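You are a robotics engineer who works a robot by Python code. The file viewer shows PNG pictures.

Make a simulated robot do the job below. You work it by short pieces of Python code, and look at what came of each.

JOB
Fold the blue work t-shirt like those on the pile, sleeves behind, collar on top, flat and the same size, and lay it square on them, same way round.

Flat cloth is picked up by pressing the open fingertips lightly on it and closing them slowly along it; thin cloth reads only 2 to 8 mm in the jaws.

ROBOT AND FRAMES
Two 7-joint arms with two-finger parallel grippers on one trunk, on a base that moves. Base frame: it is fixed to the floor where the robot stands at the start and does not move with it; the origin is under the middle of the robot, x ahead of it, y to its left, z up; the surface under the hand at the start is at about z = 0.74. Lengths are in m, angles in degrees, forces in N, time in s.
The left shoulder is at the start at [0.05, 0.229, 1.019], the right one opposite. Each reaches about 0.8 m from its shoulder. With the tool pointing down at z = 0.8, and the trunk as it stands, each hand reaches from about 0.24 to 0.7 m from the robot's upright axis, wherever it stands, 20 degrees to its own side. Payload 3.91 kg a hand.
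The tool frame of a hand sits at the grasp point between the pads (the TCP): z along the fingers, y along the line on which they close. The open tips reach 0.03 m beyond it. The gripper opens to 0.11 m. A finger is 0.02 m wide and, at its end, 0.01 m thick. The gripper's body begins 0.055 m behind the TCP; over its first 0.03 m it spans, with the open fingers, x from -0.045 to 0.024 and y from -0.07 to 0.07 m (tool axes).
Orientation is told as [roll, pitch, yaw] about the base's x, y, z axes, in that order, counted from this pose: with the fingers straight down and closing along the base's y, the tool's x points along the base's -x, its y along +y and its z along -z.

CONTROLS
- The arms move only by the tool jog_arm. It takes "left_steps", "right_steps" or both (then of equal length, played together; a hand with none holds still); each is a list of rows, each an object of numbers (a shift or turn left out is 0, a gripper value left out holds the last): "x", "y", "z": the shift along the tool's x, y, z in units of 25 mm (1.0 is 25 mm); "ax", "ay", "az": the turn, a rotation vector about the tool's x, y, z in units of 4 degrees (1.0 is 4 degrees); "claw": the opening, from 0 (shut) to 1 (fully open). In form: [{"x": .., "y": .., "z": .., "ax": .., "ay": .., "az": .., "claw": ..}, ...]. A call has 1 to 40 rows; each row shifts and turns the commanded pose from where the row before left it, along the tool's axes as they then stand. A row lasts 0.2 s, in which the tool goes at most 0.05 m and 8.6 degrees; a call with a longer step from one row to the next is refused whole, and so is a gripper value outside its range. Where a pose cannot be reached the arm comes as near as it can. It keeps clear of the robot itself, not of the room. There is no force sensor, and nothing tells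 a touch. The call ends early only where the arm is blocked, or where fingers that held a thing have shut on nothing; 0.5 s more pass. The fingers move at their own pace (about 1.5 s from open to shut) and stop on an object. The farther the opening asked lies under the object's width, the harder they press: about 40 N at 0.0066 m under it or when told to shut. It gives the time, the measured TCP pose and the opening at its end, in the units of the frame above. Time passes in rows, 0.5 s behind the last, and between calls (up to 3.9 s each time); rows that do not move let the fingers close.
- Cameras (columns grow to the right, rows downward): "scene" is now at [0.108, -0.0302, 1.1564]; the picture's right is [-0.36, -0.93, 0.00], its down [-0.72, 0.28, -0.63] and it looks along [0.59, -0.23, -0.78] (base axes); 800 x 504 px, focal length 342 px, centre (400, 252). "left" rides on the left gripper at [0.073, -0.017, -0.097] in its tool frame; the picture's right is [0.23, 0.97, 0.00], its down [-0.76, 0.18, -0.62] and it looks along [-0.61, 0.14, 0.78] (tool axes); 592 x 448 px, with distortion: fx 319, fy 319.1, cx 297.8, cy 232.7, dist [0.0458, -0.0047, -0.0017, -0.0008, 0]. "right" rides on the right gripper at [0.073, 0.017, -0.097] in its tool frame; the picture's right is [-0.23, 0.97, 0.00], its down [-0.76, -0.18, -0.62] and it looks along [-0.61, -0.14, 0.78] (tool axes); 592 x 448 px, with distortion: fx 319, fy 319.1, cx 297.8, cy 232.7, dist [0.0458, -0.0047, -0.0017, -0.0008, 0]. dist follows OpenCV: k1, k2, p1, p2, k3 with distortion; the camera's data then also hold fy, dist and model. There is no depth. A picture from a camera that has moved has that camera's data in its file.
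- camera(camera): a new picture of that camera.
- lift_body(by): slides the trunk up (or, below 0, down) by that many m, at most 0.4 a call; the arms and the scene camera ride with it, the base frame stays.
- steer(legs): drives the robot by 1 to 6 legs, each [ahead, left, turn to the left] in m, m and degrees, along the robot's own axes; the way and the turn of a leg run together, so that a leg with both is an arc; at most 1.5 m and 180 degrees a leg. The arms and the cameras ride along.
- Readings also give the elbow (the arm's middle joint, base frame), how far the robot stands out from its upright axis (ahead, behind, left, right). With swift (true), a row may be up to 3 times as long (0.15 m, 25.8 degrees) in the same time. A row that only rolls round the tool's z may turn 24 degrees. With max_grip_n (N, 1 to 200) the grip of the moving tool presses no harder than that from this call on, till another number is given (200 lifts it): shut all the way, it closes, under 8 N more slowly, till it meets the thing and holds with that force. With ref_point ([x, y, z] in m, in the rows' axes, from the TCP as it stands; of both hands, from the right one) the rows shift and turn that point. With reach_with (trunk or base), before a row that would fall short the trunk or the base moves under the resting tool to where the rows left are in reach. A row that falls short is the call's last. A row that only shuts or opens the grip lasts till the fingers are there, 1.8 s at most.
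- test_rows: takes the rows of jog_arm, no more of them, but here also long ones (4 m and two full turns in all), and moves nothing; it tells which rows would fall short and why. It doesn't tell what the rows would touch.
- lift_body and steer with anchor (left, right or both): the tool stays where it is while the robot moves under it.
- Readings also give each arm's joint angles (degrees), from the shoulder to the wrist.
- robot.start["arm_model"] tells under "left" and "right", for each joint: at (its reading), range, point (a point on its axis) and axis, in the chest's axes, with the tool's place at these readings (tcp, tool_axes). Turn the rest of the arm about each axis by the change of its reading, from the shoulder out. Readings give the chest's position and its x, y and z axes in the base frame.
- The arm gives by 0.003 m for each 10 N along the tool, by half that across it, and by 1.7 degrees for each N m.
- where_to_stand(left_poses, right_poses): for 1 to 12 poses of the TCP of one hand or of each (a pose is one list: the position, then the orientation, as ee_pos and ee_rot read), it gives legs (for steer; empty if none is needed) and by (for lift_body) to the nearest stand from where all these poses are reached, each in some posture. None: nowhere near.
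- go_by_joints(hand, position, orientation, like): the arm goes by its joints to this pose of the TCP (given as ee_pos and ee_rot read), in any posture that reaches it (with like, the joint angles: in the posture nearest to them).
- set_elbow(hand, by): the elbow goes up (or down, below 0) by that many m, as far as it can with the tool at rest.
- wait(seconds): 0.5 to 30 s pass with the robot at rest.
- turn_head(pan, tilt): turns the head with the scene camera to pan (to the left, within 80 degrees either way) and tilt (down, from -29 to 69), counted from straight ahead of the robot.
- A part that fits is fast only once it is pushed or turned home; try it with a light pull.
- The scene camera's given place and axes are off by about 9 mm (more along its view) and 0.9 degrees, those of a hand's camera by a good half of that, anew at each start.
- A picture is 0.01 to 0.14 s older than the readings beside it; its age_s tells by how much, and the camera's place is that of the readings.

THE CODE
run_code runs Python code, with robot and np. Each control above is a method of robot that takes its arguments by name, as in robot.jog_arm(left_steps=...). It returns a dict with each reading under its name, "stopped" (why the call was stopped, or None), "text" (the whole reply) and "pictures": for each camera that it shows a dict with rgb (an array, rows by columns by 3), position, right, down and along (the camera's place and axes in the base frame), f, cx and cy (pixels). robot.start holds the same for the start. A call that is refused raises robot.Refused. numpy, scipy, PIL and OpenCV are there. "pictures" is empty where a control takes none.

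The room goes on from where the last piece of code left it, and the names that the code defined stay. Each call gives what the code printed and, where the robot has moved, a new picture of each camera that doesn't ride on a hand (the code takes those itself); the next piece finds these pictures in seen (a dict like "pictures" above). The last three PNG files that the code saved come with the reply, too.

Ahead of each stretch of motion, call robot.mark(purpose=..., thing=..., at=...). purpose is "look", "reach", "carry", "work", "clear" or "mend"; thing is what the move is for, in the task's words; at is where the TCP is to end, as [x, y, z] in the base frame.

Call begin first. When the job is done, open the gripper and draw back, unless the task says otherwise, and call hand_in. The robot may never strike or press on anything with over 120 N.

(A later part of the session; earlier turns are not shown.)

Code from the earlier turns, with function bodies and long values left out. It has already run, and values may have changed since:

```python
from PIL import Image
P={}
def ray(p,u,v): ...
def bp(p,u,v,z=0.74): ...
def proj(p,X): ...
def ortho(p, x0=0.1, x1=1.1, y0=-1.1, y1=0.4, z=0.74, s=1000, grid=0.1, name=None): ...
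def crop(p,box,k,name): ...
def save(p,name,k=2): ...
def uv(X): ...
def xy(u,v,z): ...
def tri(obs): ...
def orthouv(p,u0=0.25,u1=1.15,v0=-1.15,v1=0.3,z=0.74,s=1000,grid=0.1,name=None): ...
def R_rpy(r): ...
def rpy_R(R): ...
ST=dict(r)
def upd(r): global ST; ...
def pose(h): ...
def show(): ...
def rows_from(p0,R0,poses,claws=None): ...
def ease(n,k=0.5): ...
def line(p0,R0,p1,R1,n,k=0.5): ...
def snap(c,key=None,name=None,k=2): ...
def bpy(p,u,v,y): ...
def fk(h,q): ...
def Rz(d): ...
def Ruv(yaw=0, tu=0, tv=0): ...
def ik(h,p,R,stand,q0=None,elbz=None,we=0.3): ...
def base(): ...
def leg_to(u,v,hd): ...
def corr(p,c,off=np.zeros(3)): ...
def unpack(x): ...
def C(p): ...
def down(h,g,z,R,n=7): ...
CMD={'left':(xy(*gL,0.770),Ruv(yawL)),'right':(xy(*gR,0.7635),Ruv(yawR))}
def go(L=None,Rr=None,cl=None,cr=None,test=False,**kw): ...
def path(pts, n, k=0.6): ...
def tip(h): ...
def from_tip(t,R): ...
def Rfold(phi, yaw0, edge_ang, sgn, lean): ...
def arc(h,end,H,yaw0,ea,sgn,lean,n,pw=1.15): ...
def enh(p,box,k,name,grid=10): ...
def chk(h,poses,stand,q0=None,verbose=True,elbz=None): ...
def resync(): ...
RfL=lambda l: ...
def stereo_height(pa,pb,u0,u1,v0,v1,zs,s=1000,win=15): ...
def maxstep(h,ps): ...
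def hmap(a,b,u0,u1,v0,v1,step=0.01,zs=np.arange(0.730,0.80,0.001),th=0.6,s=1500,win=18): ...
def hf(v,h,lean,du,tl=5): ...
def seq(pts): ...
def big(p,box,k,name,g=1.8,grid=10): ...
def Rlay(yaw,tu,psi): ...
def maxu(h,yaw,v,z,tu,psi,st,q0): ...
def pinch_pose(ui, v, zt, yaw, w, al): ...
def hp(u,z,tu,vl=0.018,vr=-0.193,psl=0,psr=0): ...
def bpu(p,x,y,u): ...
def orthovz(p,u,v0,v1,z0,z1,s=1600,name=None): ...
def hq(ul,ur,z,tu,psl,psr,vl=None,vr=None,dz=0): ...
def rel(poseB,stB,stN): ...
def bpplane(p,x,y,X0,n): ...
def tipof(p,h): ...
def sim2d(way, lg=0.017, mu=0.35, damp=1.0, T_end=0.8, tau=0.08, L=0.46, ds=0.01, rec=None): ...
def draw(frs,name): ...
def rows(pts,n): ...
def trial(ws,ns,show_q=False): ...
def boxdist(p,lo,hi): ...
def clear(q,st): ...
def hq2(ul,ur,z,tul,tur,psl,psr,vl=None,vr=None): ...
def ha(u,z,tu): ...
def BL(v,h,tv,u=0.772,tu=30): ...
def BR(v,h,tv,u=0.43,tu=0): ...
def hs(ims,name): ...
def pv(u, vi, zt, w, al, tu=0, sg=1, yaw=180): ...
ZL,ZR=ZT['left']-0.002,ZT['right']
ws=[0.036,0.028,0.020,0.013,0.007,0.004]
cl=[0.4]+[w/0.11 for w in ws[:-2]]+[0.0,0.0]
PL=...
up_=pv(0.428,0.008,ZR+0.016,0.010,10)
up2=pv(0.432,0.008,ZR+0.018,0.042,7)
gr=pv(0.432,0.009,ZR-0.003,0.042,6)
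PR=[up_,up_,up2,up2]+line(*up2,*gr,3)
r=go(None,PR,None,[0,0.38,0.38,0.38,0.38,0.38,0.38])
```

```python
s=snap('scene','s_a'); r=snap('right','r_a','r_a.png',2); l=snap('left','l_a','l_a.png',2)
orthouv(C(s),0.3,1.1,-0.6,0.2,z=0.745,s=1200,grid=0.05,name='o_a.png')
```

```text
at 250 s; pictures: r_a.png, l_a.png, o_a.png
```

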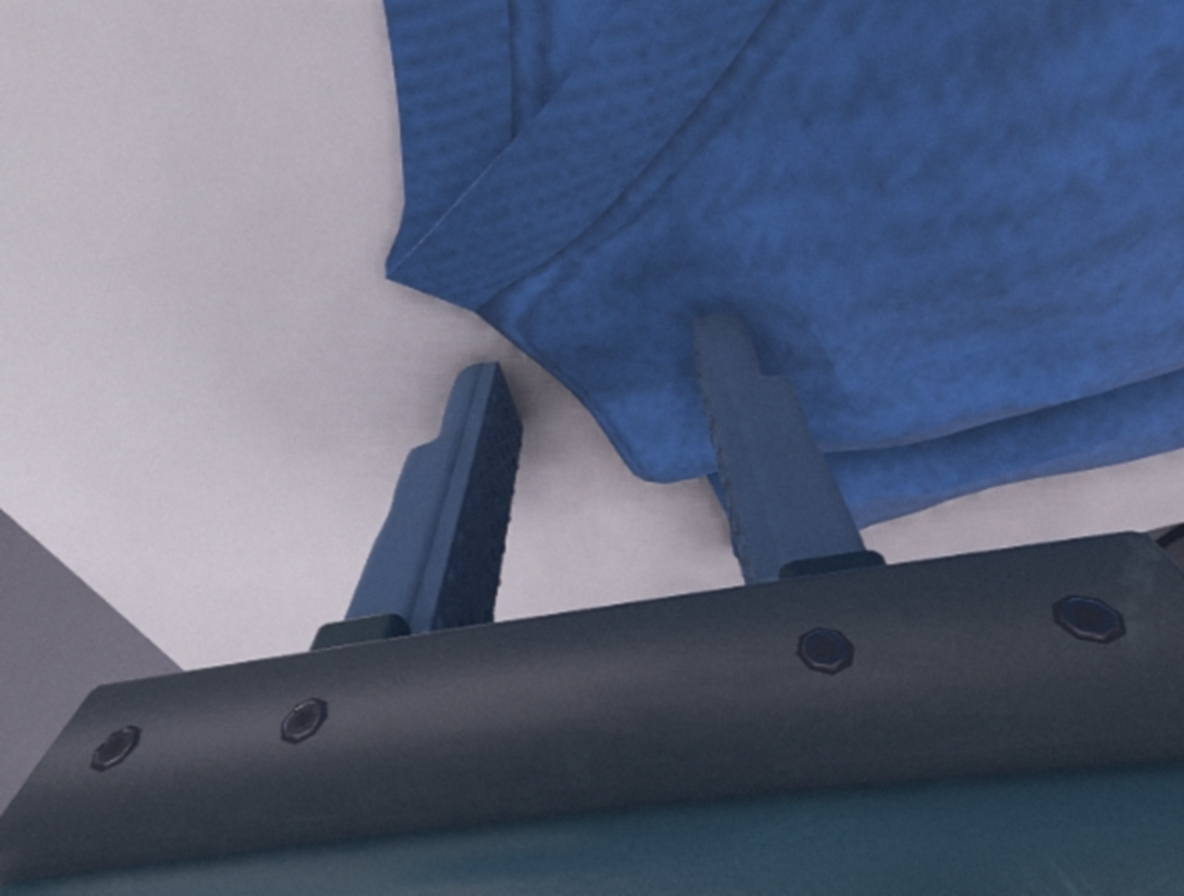

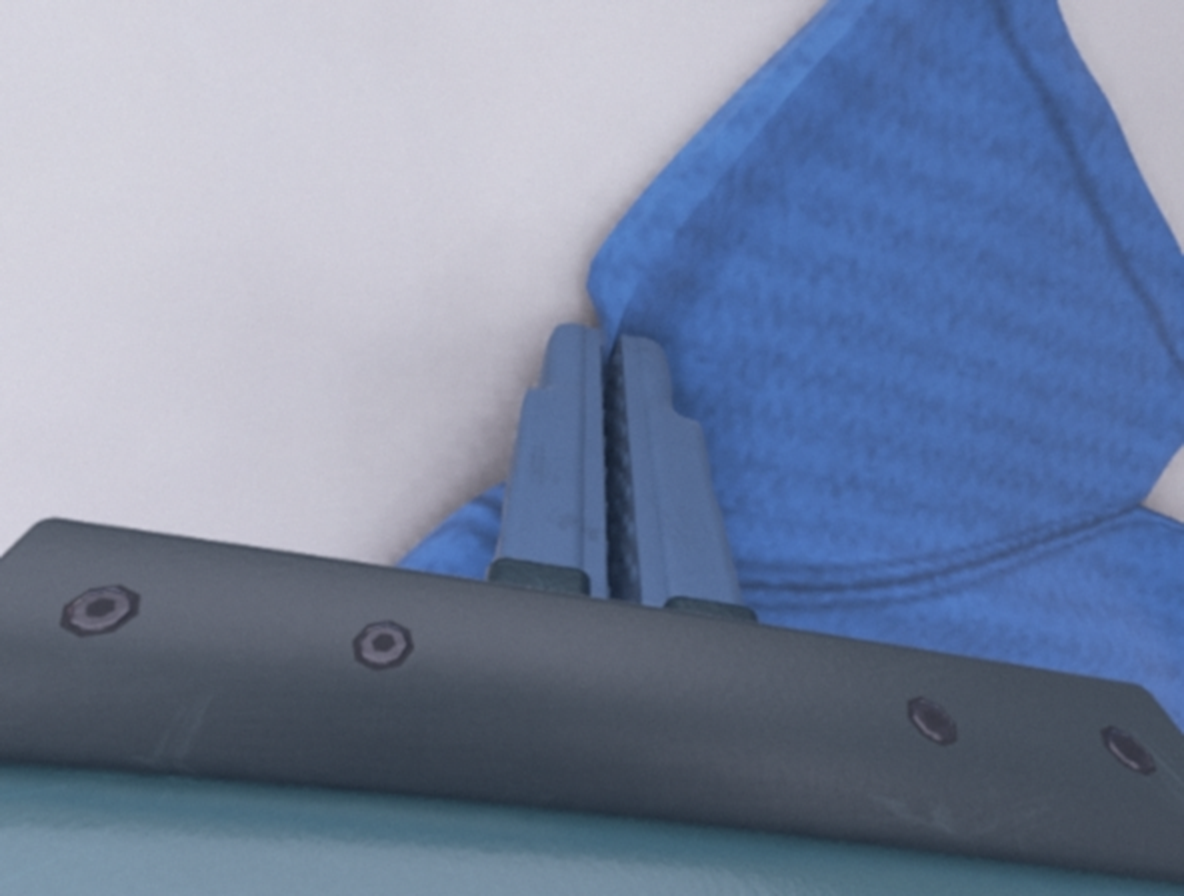

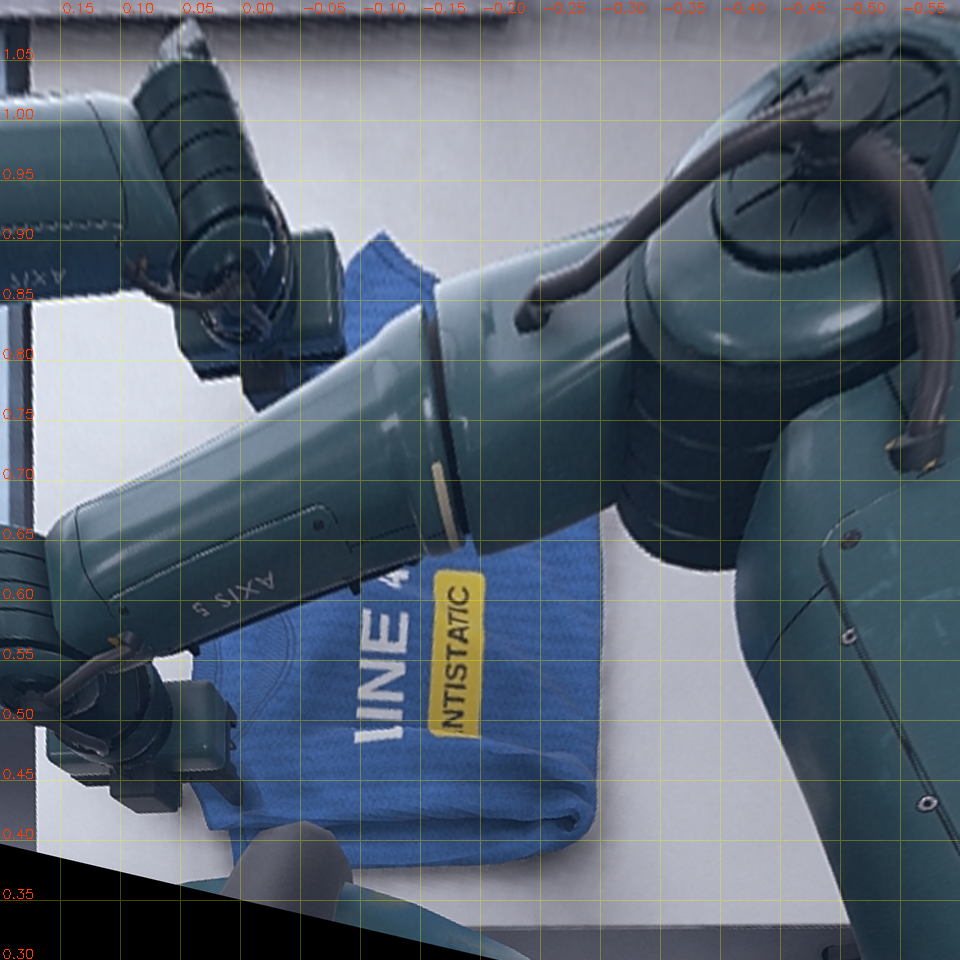

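```python
robot.mark(purpose='reach',thing='near shoulder of the blue t-shirt',at=list(map(float,pv(0.434,0.021,ZR-0.001,0.003,10)[0])))
seq=[(0.433,0.013,-0.002,0.038,6.5),(0.434,0.017,-0.002,0.034,7),(0.434,0.019,-0.002,0.028,7.5),(0.434,0.020,-0.002,0.022,8),(0.434,0.021,-0.002,0.016,8.5),(0.434,0.021,-0.002,0.010,9),(0.434,0.021,-0.0015,0.004,9),(0.434,0.021,-0.0015,0.004,9)]
PR=[pv(u,vi,ZR+dz,w,al) for u,vi,dz,w,al in seq]
cr=[0.042/0.11]+[s[3]/0.11 for s in seq[:-2]]+[0.0]
PR=PR+[PR[-1]]*2; cr=cr+[0,0]
r=go(Rr=PR,cr=cr)
r=snap('right','r_b','r_b.png',2)
```

```text
left uv [ 0.7746 -0.0411  0.7745] rot [8.4, 29.8, -168.9] w 0.003 q [78.9, 19.1, -103.7, 66.4, -119.9, 49.4, 70.2] elb [0.5   0.198 1.041]
right uv [0.4341 0.0285 0.7726] rot [9.3, 0.2, -173.1] w 0.0019 q [83.3, -18.9, -111.2, 82.3, -92.9, 79.6, 97.6] elb [ 0.452 -0.223  1.062]
t 257.2 base uv [ 0.1307 -0.0847] head 1.7 chest [ 0.1291 -0.0815  1.1029] out [0.66, 0.3, 0.38, 0.3] stopped None
right meas-cmd [0.0001 0.0008 0.0064] 0.4
at 257 s; pictures: scene, r_b.png
```

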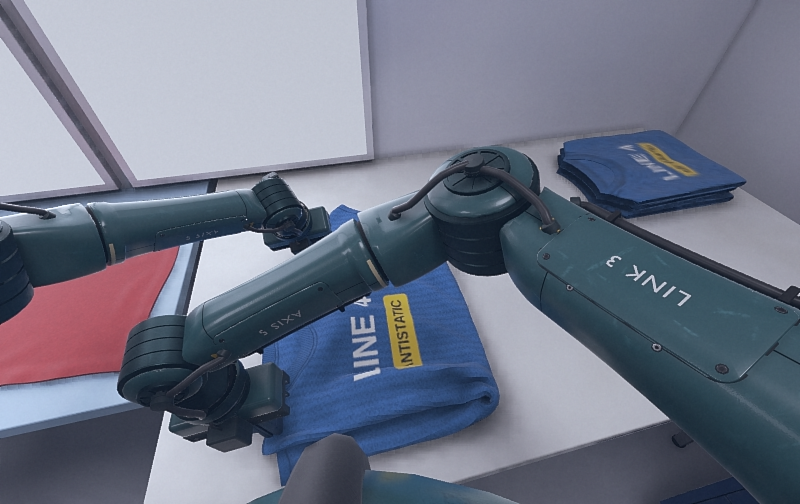

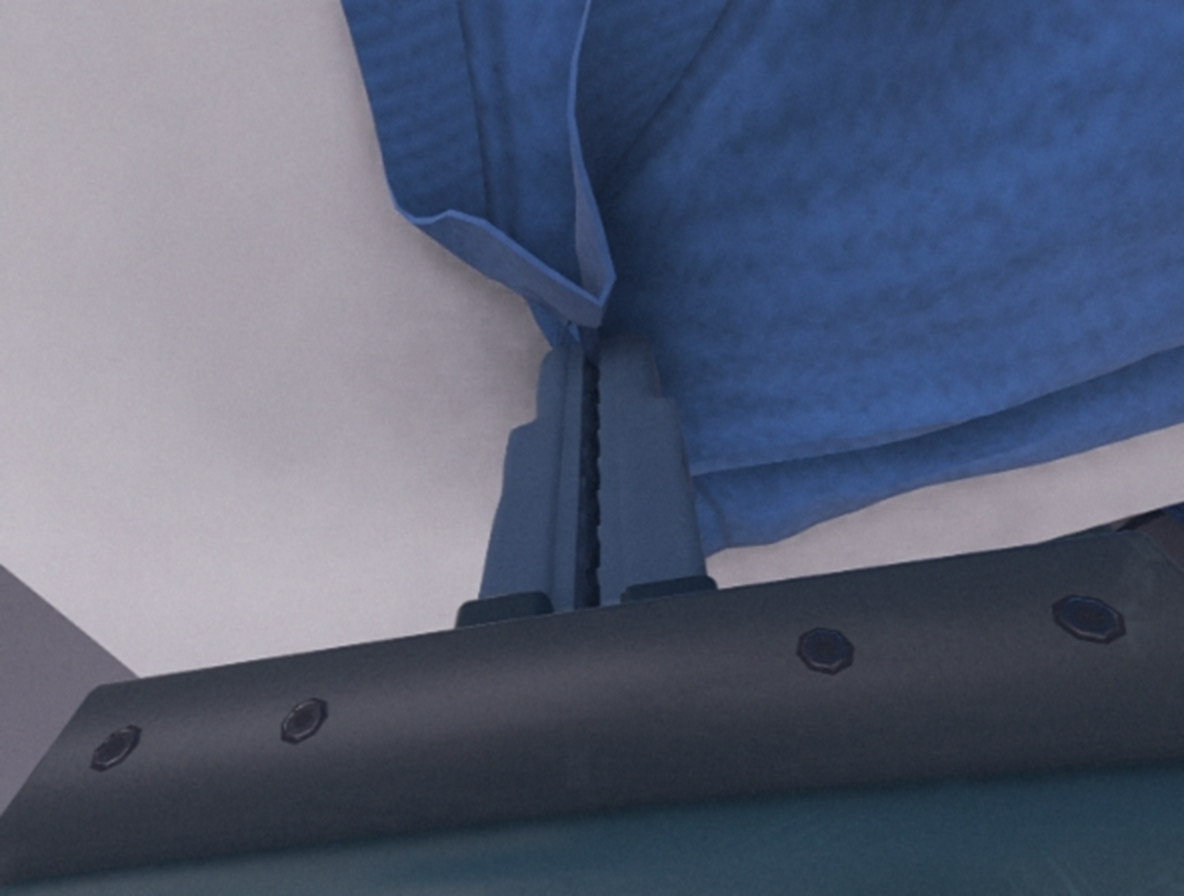

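```python
L0=CMD['left']; R0=CMD['right']
PL=path([L0,BL(-0.05,0.04,0,u=0.79),BL(-0.085,0.135,0,u=0.79)],9)
PR=path([R0,BR(0.012,0.055,0,u=0.434),BR(-0.085,0.20,0,u=0.434)],9)
print(maxstep('left',PL),maxstep('right',PR))
t=robot.test_rows(left_steps=rows_from(*CMD['left'],PL),right_steps=rows_from(*CMD['right'],PR)); print(t['text'])
robot.mark(purpose='mend',thing='collar half of the blue t-shirt, to open the cross fold',at=list(map(float,PR[-1][0])))
r=go(PL,PR)
s=snap('scene','s_b'); r=snap('right','r_b','r_b.png',1); l=snap('left','l_b','l_b.png',1)
```

```text
(np.float64(0.0216), np.float64(2.6)) (np.float64(0.0349), np.float64(3.9))
every row is in reach
left uv [ 0.7751 -0.0853  0.9095] rot [-0.1, 30.1, -173.2] w 0.003 q [91.9, 12.5, -99.1, 67.0, -112.4, 68.7, 66.1] elb [0.51  0.161 1.11 ]
right uv [ 0.4338 -0.0857  0.9664] rot [0.1, 0.0, -173.1] w 0.0019 q [102.2, 11.7, -90.2, 114.9, -78.2, 87.2, 97.7] elb [ 0.453 -0.385  1.168]
t 259.9 base uv [ 0.1307 -0.0847] head 1.7 chest [ 0.13   -0.0812  1.1029] out [0.67, 0.3, 0.34, 0.33] stopped None
left meas-cmd [ 0.0001 -0.0003  0.0005] 0.2
right meas-cmd [-0.0002 -0.0007 -0.0001] 0.1
at 260 s; pictures: scene, r_b.png, l_b.png
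```

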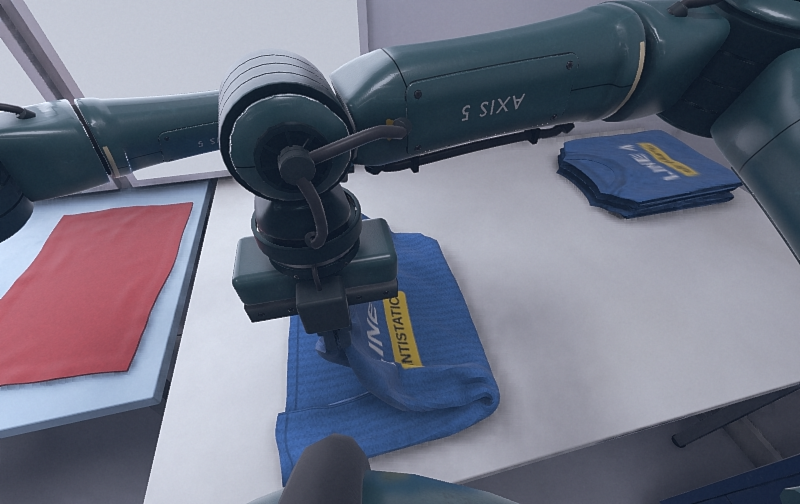

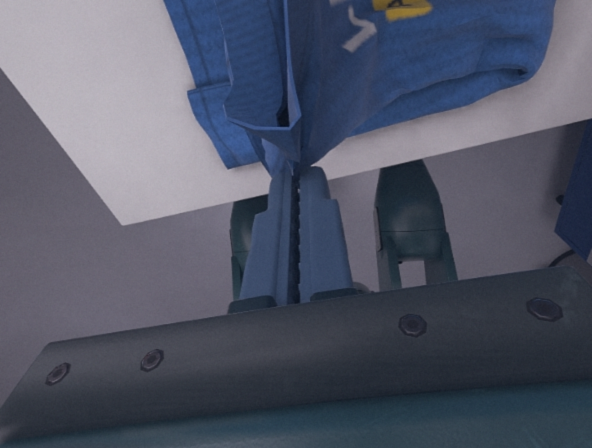

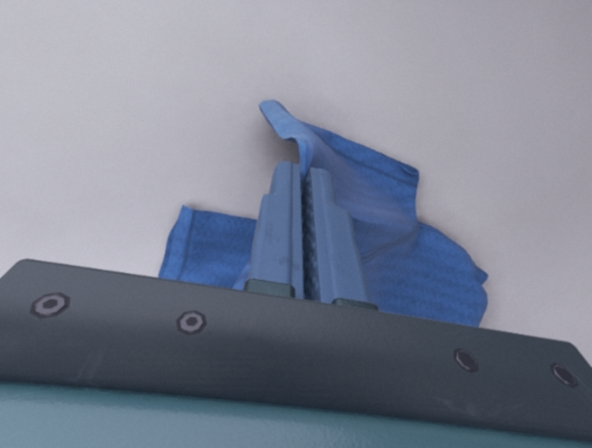

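```python
for st in [(0.15,-0.47,-10,1.103),(0.14,-0.45,-10,1.103),(0.16,-0.44,-10,1.103),(0.15,-0.47,-7,1.103)]:
    print(st)
    chk('left',[BL(-0.53,0.135,0,u=0.80),BL(-0.575,0.005,0,u=0.785),BL(-0.59,0.005,0,u=0.785)],st)
    q=np.array(ST['right_joint angles'],float)
    for pz in [BR(-0.50,0.2,0,u=0.45),BR(-0.58,0.1,0,u=0.44),BR(-0.645,0.01,0,u=0.434),BR(-0.66,0.01,20,u=0.434)]:
        q,e,ea,el=ik('right',*pz,st,q0=q); print('  R',q.round(0),round(e,4),el.round(3),clear(q,st))
```

```text
(0.15, -0.47, -10, 1.103)
left [ 0.785 -0.53   0.909] [  92.   11.  -99.   67. -113.   71.   72.] 0.0 0.0 [ 0.55 -0.27  1.11]
left [ 0.77  -0.575  0.779] [  79.   -0. -105.   52. -121.   61.   77.] 0.0 0.0 [ 0.53 -0.33  1.04]
left [ 0.77  -0.59   0.779] [  78.   -4. -105.   48. -120.   61.   76.] 0.0 0.0 [ 0.53 -0.34  1.04]
  R [102.  12. -90. 116. -78.  87.  93.] 0.0 [ 0.448 -0.801  1.166] (np.float64(0.191), np.float64(0.256))
  R [  93.   27. -102.  127.  -95.   80.   90.] 0.0 [ 0.419 -0.875  1.113] (np.float64(0.159), np.float64(0.213))
  R [  85.   38. -114.  126. -110.   71.   83.] 0.0 [ 0.379 -0.922  1.07 ] (np.float64(0.13), np.float64(0.164))
  R [  81.   56. -112.  126. -102.   52.   60.] 0.0 [ 0.299 -0.979  1.066] (np.float64(0.111), np.float64(0.098))
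(0.14, -0.45, -10, 1.103)
left [ 0.785 -0.53   0.909] [  91.    6.  -99.   60. -112.   71.   70.] 0.0 0.0 [ 0.54 -0.27  1.11]
left [ 0.77  -0.575  0.779] [  78.   -6. -104.   42. -119.   60.   72.] 0.0 0.0 [ 0.51 -0.34  1.03]
left [ 0.77  -0.59   0.779] [  77.  -11. -104.   36. -118.   59.   70.] 0.0 0.0 [ 0.5  -0.36  1.03]
  R [102.  16. -90. 116. -79.  88.  90.] 0.0 [ 0.431 -0.8    1.164] (np.float64(0.198), np.float64(0.264))
  R [  92.   31. -102.  126.  -95.   80.   85.] 0.0 [ 0.396 -0.873  1.111] (np.float64(0.159), np.float64(0.21))
  R [  84.   42. -113.  125. -110.   71.   77.] 0.0 [ 0.354 -0.916  1.07 ] (np.float64(0.127), np.float64(0.155))
  R [  80.   59. -110.  123.  -98.   53.   53.] 0.0 [ 0.276 -0.965  1.065] (np.float64(0.1), np.float64(0.087))
(0.16, -0.44, -10, 1.103)
left [ 0.785 -0.53   0.909] [  92.    6.  -99.   64. -113.   72.   74.] 0.0 0.0 [ 0.56 -0.26  1.11]
left [ 0.77  -0.575  0.779] [  78.   -6. -105.   47. -120.   62.   77.] 0.0 0.0 [ 0.53 -0.33  1.04]
left [ 0.77  -0.59   0.779] [  78.  -10. -105.   42. -119.   61.   75.] 0.0 0.0 [ 0.53 -0.34  1.03]
  R [102.  18. -90. 121. -78.  88.  93.] 0.0 [ 0.446 -0.801  1.165] (np.float64(0.202), np.float64(0.274))
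  R [  92.   34. -103.  131.  -96.   80.   87.] 0.0 [ 0.407 -0.874  1.11 ] (np.float64(0.163), np.float64(0.219))
  R [  84.   45. -114.  129. -112.   71.   79.] 0.0 [ 0.36  -0.917  1.07 ] (np.float64(0.13), np.float64(0.161))
  R [  81.   63. -112.  127. -100.   52.   53.] 0.0 [ 0.277 -0.964  1.069] (np.float64(0.102), np.float64(0.092))
(0.15, -0.47, -7, 1.103)
left [ 0.785 -0.53   0.909] [  92.    6.  -99.   63. -113.   71.   70.] 0.0 0.0 [ 0.54 -0.27  1.11]
left [ 0.77  -0.575  0.779] [  78.   -6. -105.   46. -120.   60.   73.] 0.0 0.0 [ 0.52 -0.34  1.04]
left [ 0.77  -0.59   0.779] [  77.   -9. -104.   41. -119.   60.   71.] 0.0 0.0 [ 0.51 -0.35  1.03]
  R [102.  15. -90. 118. -78.  87.  96.] 0.0 [ 0.46  -0.8    1.167] (np.float64(0.192), np.float64(0.259))
  R [  93.   30. -103.  129.  -95.   80.   92.] 0.0 [ 0.43  -0.875  1.112] (np.float64(0.161), np.float64(0.218))
  R [  84.   42. -114.  128. -112.   71.   84.] 0.0 [ 0.388 -0.924  1.07 ] (np.float64(0.133), np.float64(0.171))
  R [  81.   60. -113.  128. -104.   51.   61.] 0.0 [ 0.306 -0.981  1.069] (np.float64(0.116), np.float64(0.105))
at 260 s; pictures: none, as the robot has not moved
```

```python
robot.mark(purpose='mend',thing='collar half of the blue t-shirt, to open the cross fold',at=list(map(float,BR(-0.48,0.2,0,u=0.45)[0])))
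lg=leg_to(0.152,-0.452,-9.5); print(lg)
r=upd(robot.steer(legs=[lg])); resync(); show(); print(base(),tip('left'),tip('right'))
s=snap('scene','s_b'); r=snap('right','r_b','r_b.png',1); l=snap('left','l_b','l_b.png',1)
```

```text
[0.06849294832695815, -0.36161842939559746, -4.2]
left uv [ 0.7919 -0.5062  0.9094] rot [-0.1, 30.1, -177.4] w 0.003 q [91.9, 12.5, -99.1, 67.0, -112.5, 68.8, 66.2] elb [ 0.547 -0.241  1.11 ]
right uv [ 0.4515 -0.4809  0.9658] rot [0.1, 0.0, -177.3] w 0.0019 q [102.1, 11.6, -90.2, 114.9, -78.3, 87.1, 97.7] elb [ 0.45  -0.782  1.167]
t 264.0 base uv [ 0.1468 -0.4541] head -2.5 chest [ 0.149  -0.455   1.1029] out [0.67, 0.3, 0.34, 0.33] stopped None
(np.float64(0.1467567246541579), np.float64(-0.4540697124547988), -9.5) [ 0.80691958 -0.50728518  0.8834455 ] [ 0.45145379 -0.48095565  0.93580005]
at 264 s; pictures: scene, r_b.png, l_b.png
```

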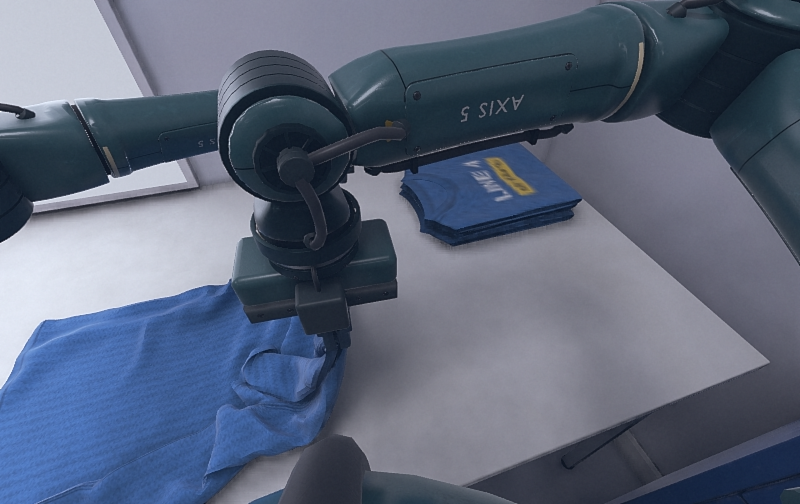

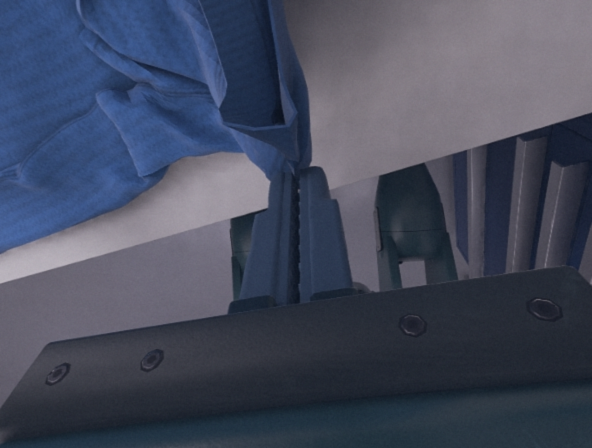

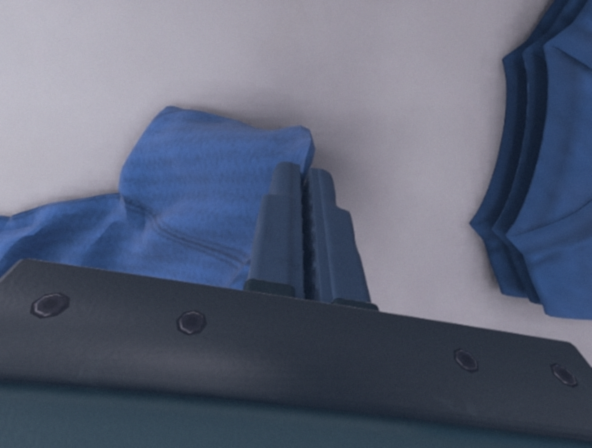

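```python
a=orthouv(C(P['s_b']),0.3,1.05,-0.8,0.1,z=0.742,s=1200,grid=0.05,name='o_a.png')
big(P['s_b'],(150,260,410,504),4,'b_a.png',g=1.3,grid=20)
```

```text
at 264 s; pictures: o_a.png, b_a.png
```

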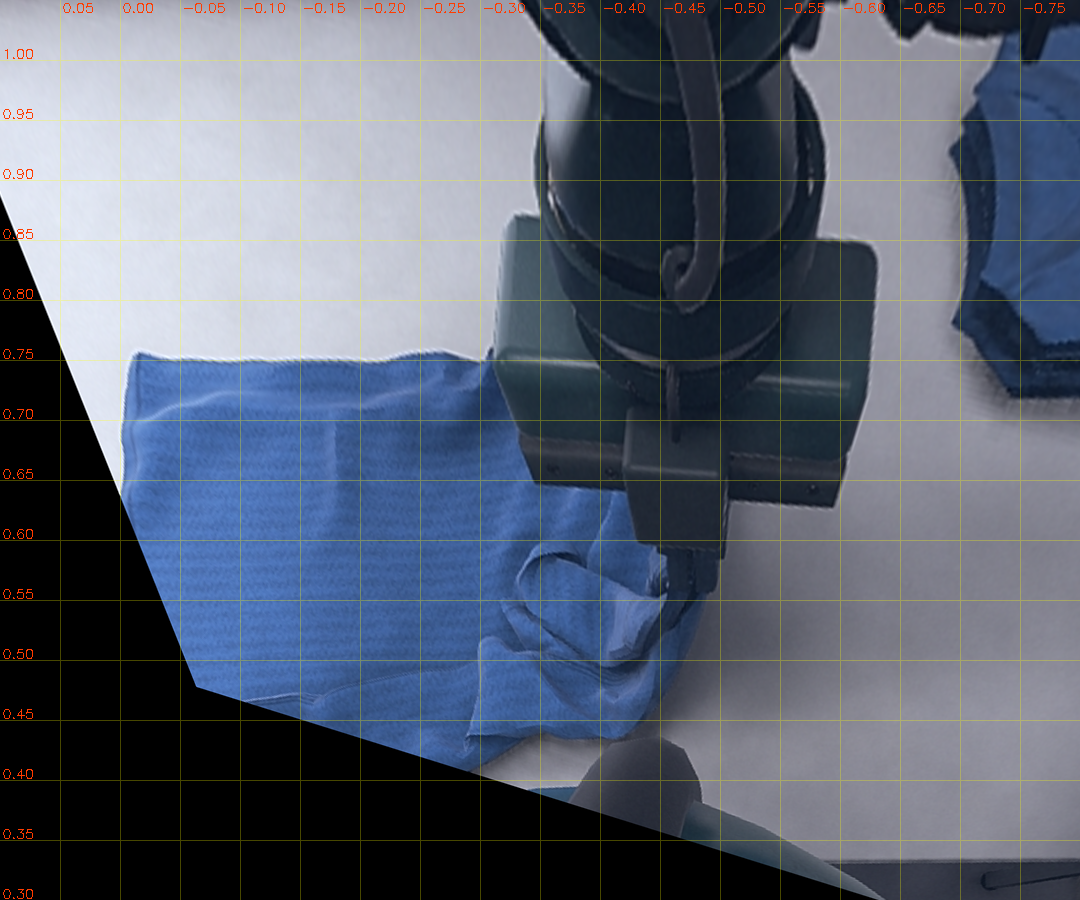

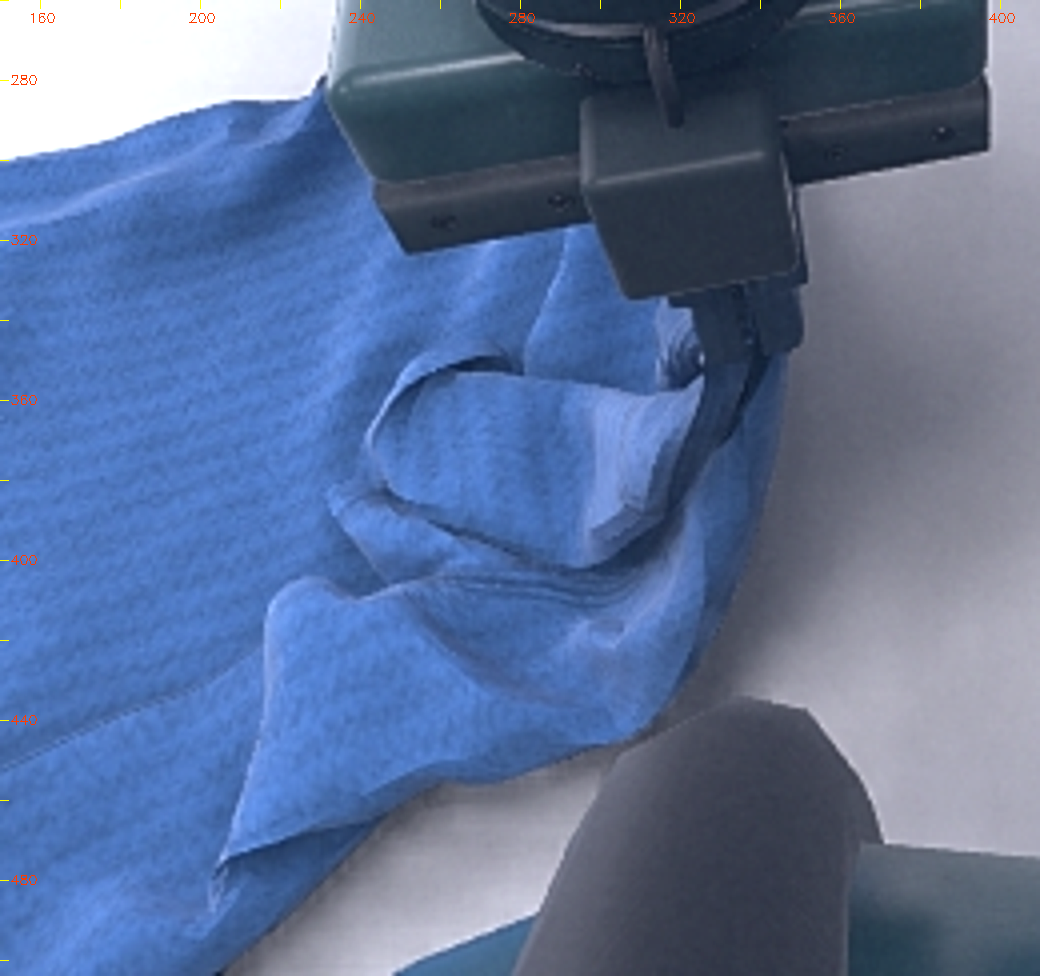

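```python
L0=CMD['left']; R0=CMD['right']
PL=path([L0,BL(-0.565,0.06,0,u=0.797),BL(-0.603,0.012,-3,u=0.79)],10)
PR=path([R0,BR(-0.60,0.10,4,u=0.44),BR(-0.672,0.016,8,u=0.432)],10)
print(maxstep('left',PL),maxstep('right',PR))
t=robot.test_rows(left_steps=rows_from(*CMD['left'],PL),right_steps=rows_from(*CMD['right'],PR)); print(t['text'])
st=(*base(),1.103)
q=np.array(ST['right_joint angles'],float)
for pz in PR[::3]+[PR[-1]]:
    q,e,ea,el=ik('right',*pz,st,q0=q); print('  R',q.round(0),round(e,4),el.round(3),clear(q,st))
```

```text
(np.float64(0.0208), np.float64(0.9)) (np.float64(0.0356), np.float64(1.4))
every row is in reach
  R [101.  14. -91. 117. -80.  86.  96.] 0.0 [ 0.444 -0.794  1.162] (np.float64(0.197), np.float64(0.266))
  R [ 96.  29. -97. 127. -88.  81.  89.] 0.0 [ 0.412 -0.865  1.129] (np.float64(0.17), np.float64(0.225))
  R [  88.   46. -106.  130. -101.   72.   76.] 0.0 [ 0.35  -0.932  1.091] (np.float64(0.14), np.float64(0.155))
  R [  83.   54. -111.  128. -107.   64.   67.] 0.0 [ 0.309 -0.958  1.071] (np.float64(0.122), np.float64(0.114))
  R [  83.   54. -111.  128. -107.   64.   67.] 0.0 [ 0.309 -0.958  1.071] (np.float64(0.122), np.float64(0.114))
at 264 s; pictures: scene
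```

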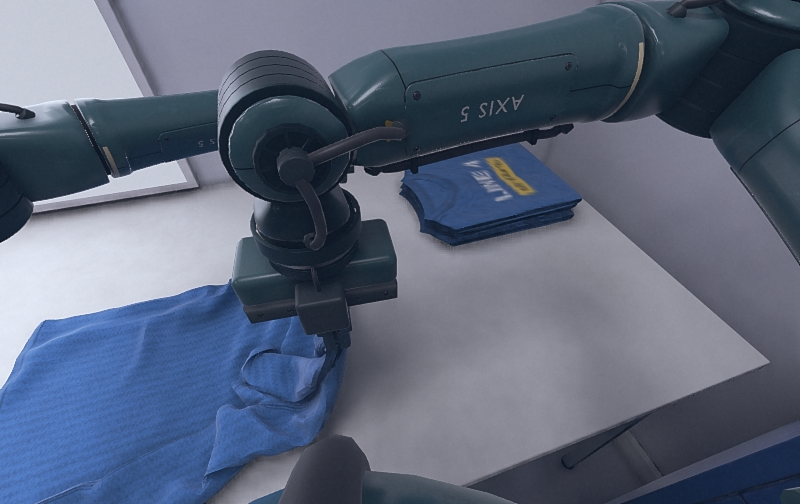

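```python
PR=path([R0,BR(-0.60,0.10,0,u=0.44),BR(-0.672,0.016,3,u=0.432)],10)
robot.mark(purpose='mend',thing='collar half of the blue t-shirt, laid out flat',at=list(map(float,PR[-1][0])))
r=go(PL,PR)
s=snap('scene','s_b'); r=snap('right','r_b','r_b.png',1); l=snap('left','l_b','l_b.png',1)
a=orthouv(C(P['s_b']),0.3,1.05,-0.8,0.1,z=0.742,s=1200,grid=0.05,name='o_a.png')
```

```text
left uv [ 0.7754 -0.6024  0.7856] rot [3.3, 29.8, -172.0] w 0.003 q [77.4, -9.6, -102.2, 38.3, -118.1, 58.3, 70.6] elb [ 0.514 -0.356  1.033]
right uv [ 0.4334 -0.6739  0.7835] rot [-2.8, 0.1, -173.1] w 0.0019 q [84.1, 50.2, -112.2, 128.3, -109.5, 69.2, 72.4] elb [ 0.331 -0.947  1.073]
t 267.6 base uv [ 0.1467 -0.4543] head -2.5 chest [ 0.149  -0.4554  1.1028] out [0.67, 0.3, 0.3, 0.52] stopped None
left meas-cmd [ 0.0004 -0.0009 -0.0003] 0.2
right meas-cmd [ 0.0014 -0.0004  0.001 ] 0.2
at 268 s; pictures: scene, r_b.png, l_b.png, o_a.png
```

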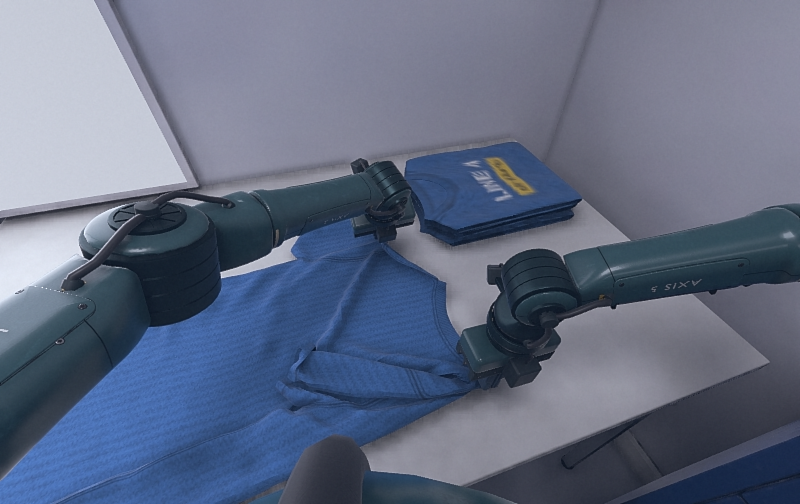

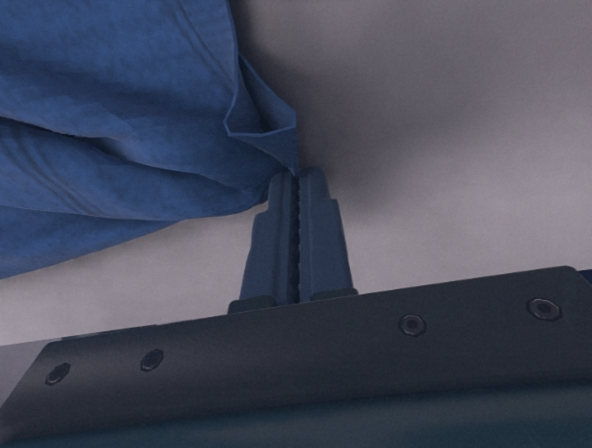

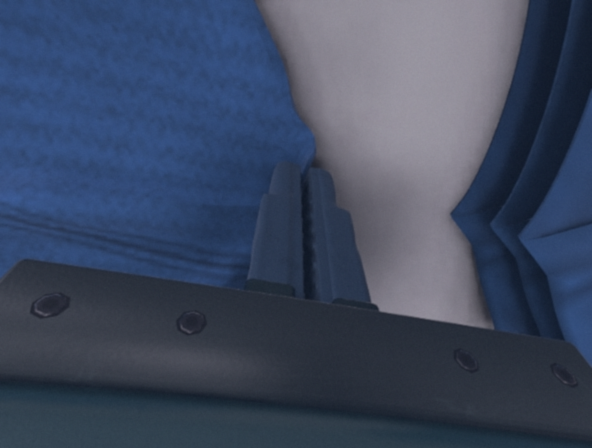

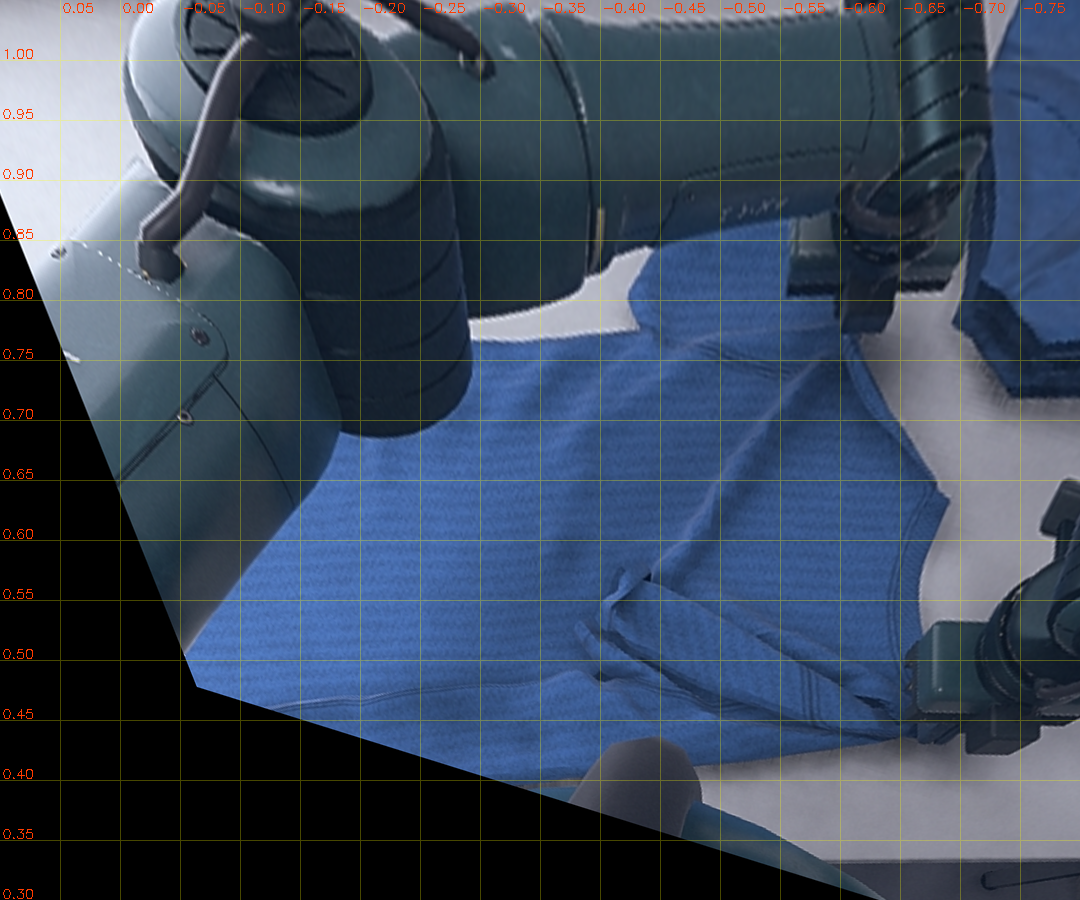

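```python
L0=CMD['left']; R0=CMD['right']
Lh=from_tip((0.56,-0.47,0.87),Ruv(180,0,0)); Rh=from_tip((0.45,-0.665,0.86),Ruv(180,0,0))
PL=[L0]*3+path([L0,BL(-0.603,0.06,-3,u=0.77),Lh],12)
PR=[R0]*3+path([R0,BR(-0.676,0.05,3,u=0.434),Rh],12)
print(maxstep('left',PL),maxstep('right',PR))
t=robot.test_rows(left_steps=rows_from(*CMD['left'],PL),right_steps=rows_from(*CMD['right'],PR)); print(t['text'])
robot.mark(purpose='reach',thing='near sleeve of the blue t-shirt',at=list(map(float,Lh[0])))
r=go(PL,PR,cl=[0.22]*7+[0.36]*8,cr=[0.22]*7+[0.36]*8)
s=snap('scene','s_c'); r=snap('right','r_c','r_b.png',1); l=snap('left','l_c','l_b.png',2)
a=orthouv(C(P['s_c']),0.3,1.05,-0.8,0.1,z=0.742,s=1200,grid=0.05,name='o_a.png')
```

```text
(np.float64(0.033), np.float64(4.0)) (np.float64(0.0121), np.float64(0.5))
every row is in reach
left uv [ 0.5602 -0.4706  0.9003] rot [0.2, 0.0, -173.0] w 0.04 q [88.9, 25.9, -91.1, 106.1, -91.3, 88.6, 89.8] elb [ 0.539 -0.17   1.097]
right uv [ 0.4506 -0.6663  0.8909] rot [0.0, -0.1, -173.0] w 0.04 q [97.7, 48.3, -103.2, 130.3, -90.9, 81.0, 72.0] elb [ 0.34  -0.941  1.128]
t 271.6 base uv [ 0.1467 -0.4543] head -2.5 chest [ 0.149  -0.4556  1.1033] out [0.5, 0.3, 0.4, 0.51] stopped None
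left meas-cmd [ 0.0002 -0.0006  0.0003] 0.2
right meas-cmd [ 0.0006 -0.0013  0.0009] 0.1
at 272 s; pictures: scene, r_b.png, l_b.png, o_a.png
```

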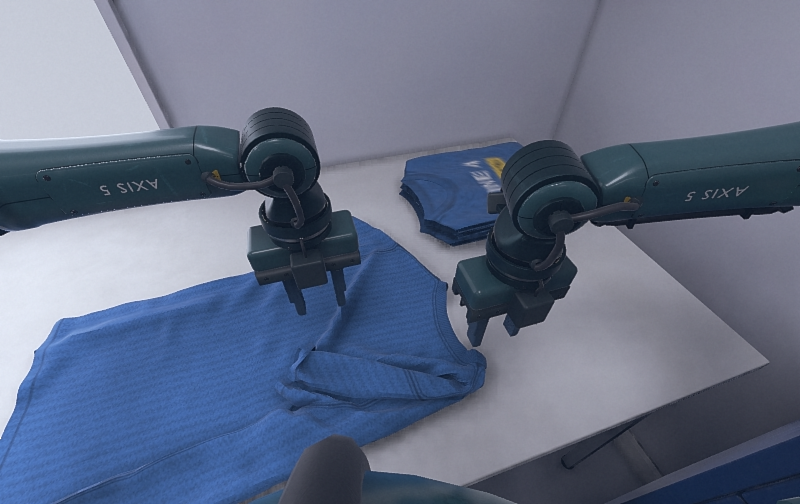

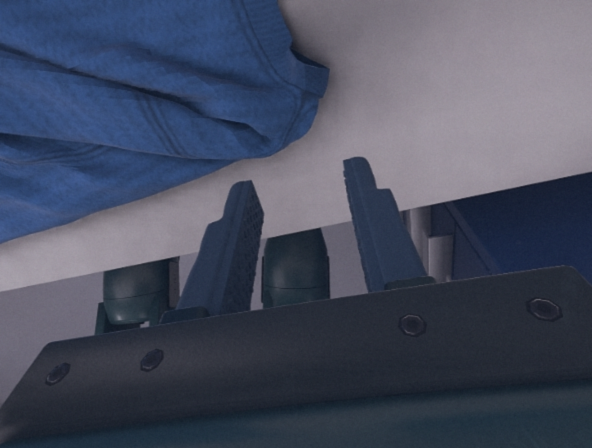

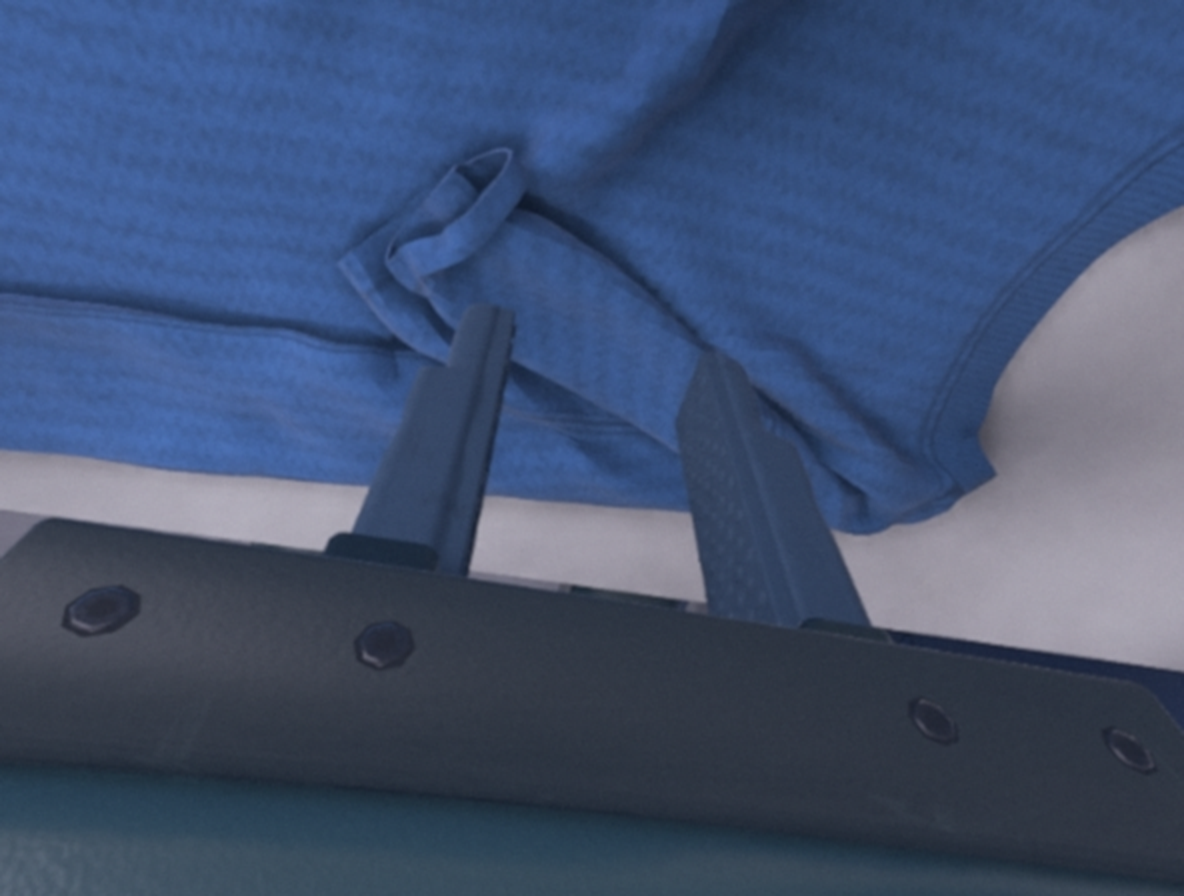

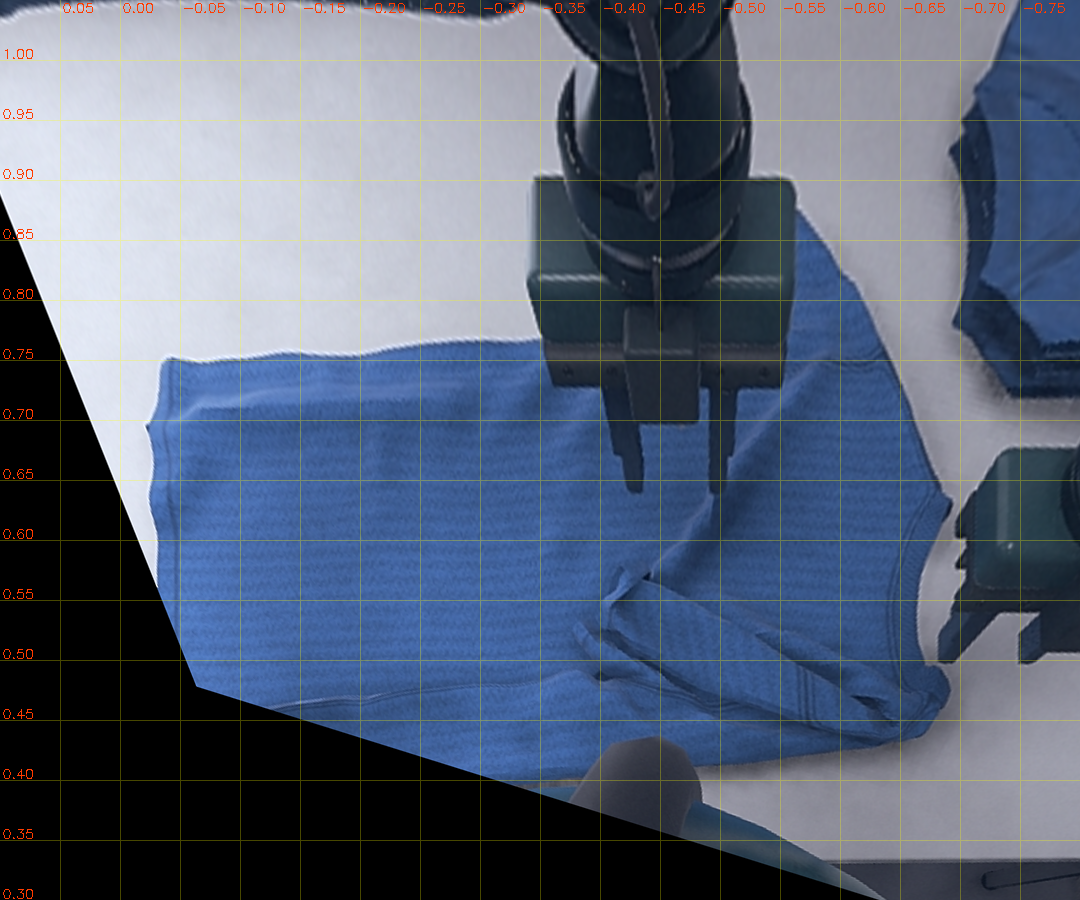

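```python
a=orthouv(C(P['l_c']),0.38,0.68,-0.74,-0.32,z=0.757,s=2600,grid=0.05)
Image.fromarray(np.clip(a.astype(float)*1.5,0,255).astype(np.uint8)).save('o_a.png')
big(P['s_c'],(0,270,240,450),5,'b_a.png',g=1.2,grid=20)
big(P['s_c'],(260,310,500,440),5,'b_b.png',g=1.7,grid=20)
```

```text
at 272 s; pictures: o_a.png, b_a.png, b_b.png
```

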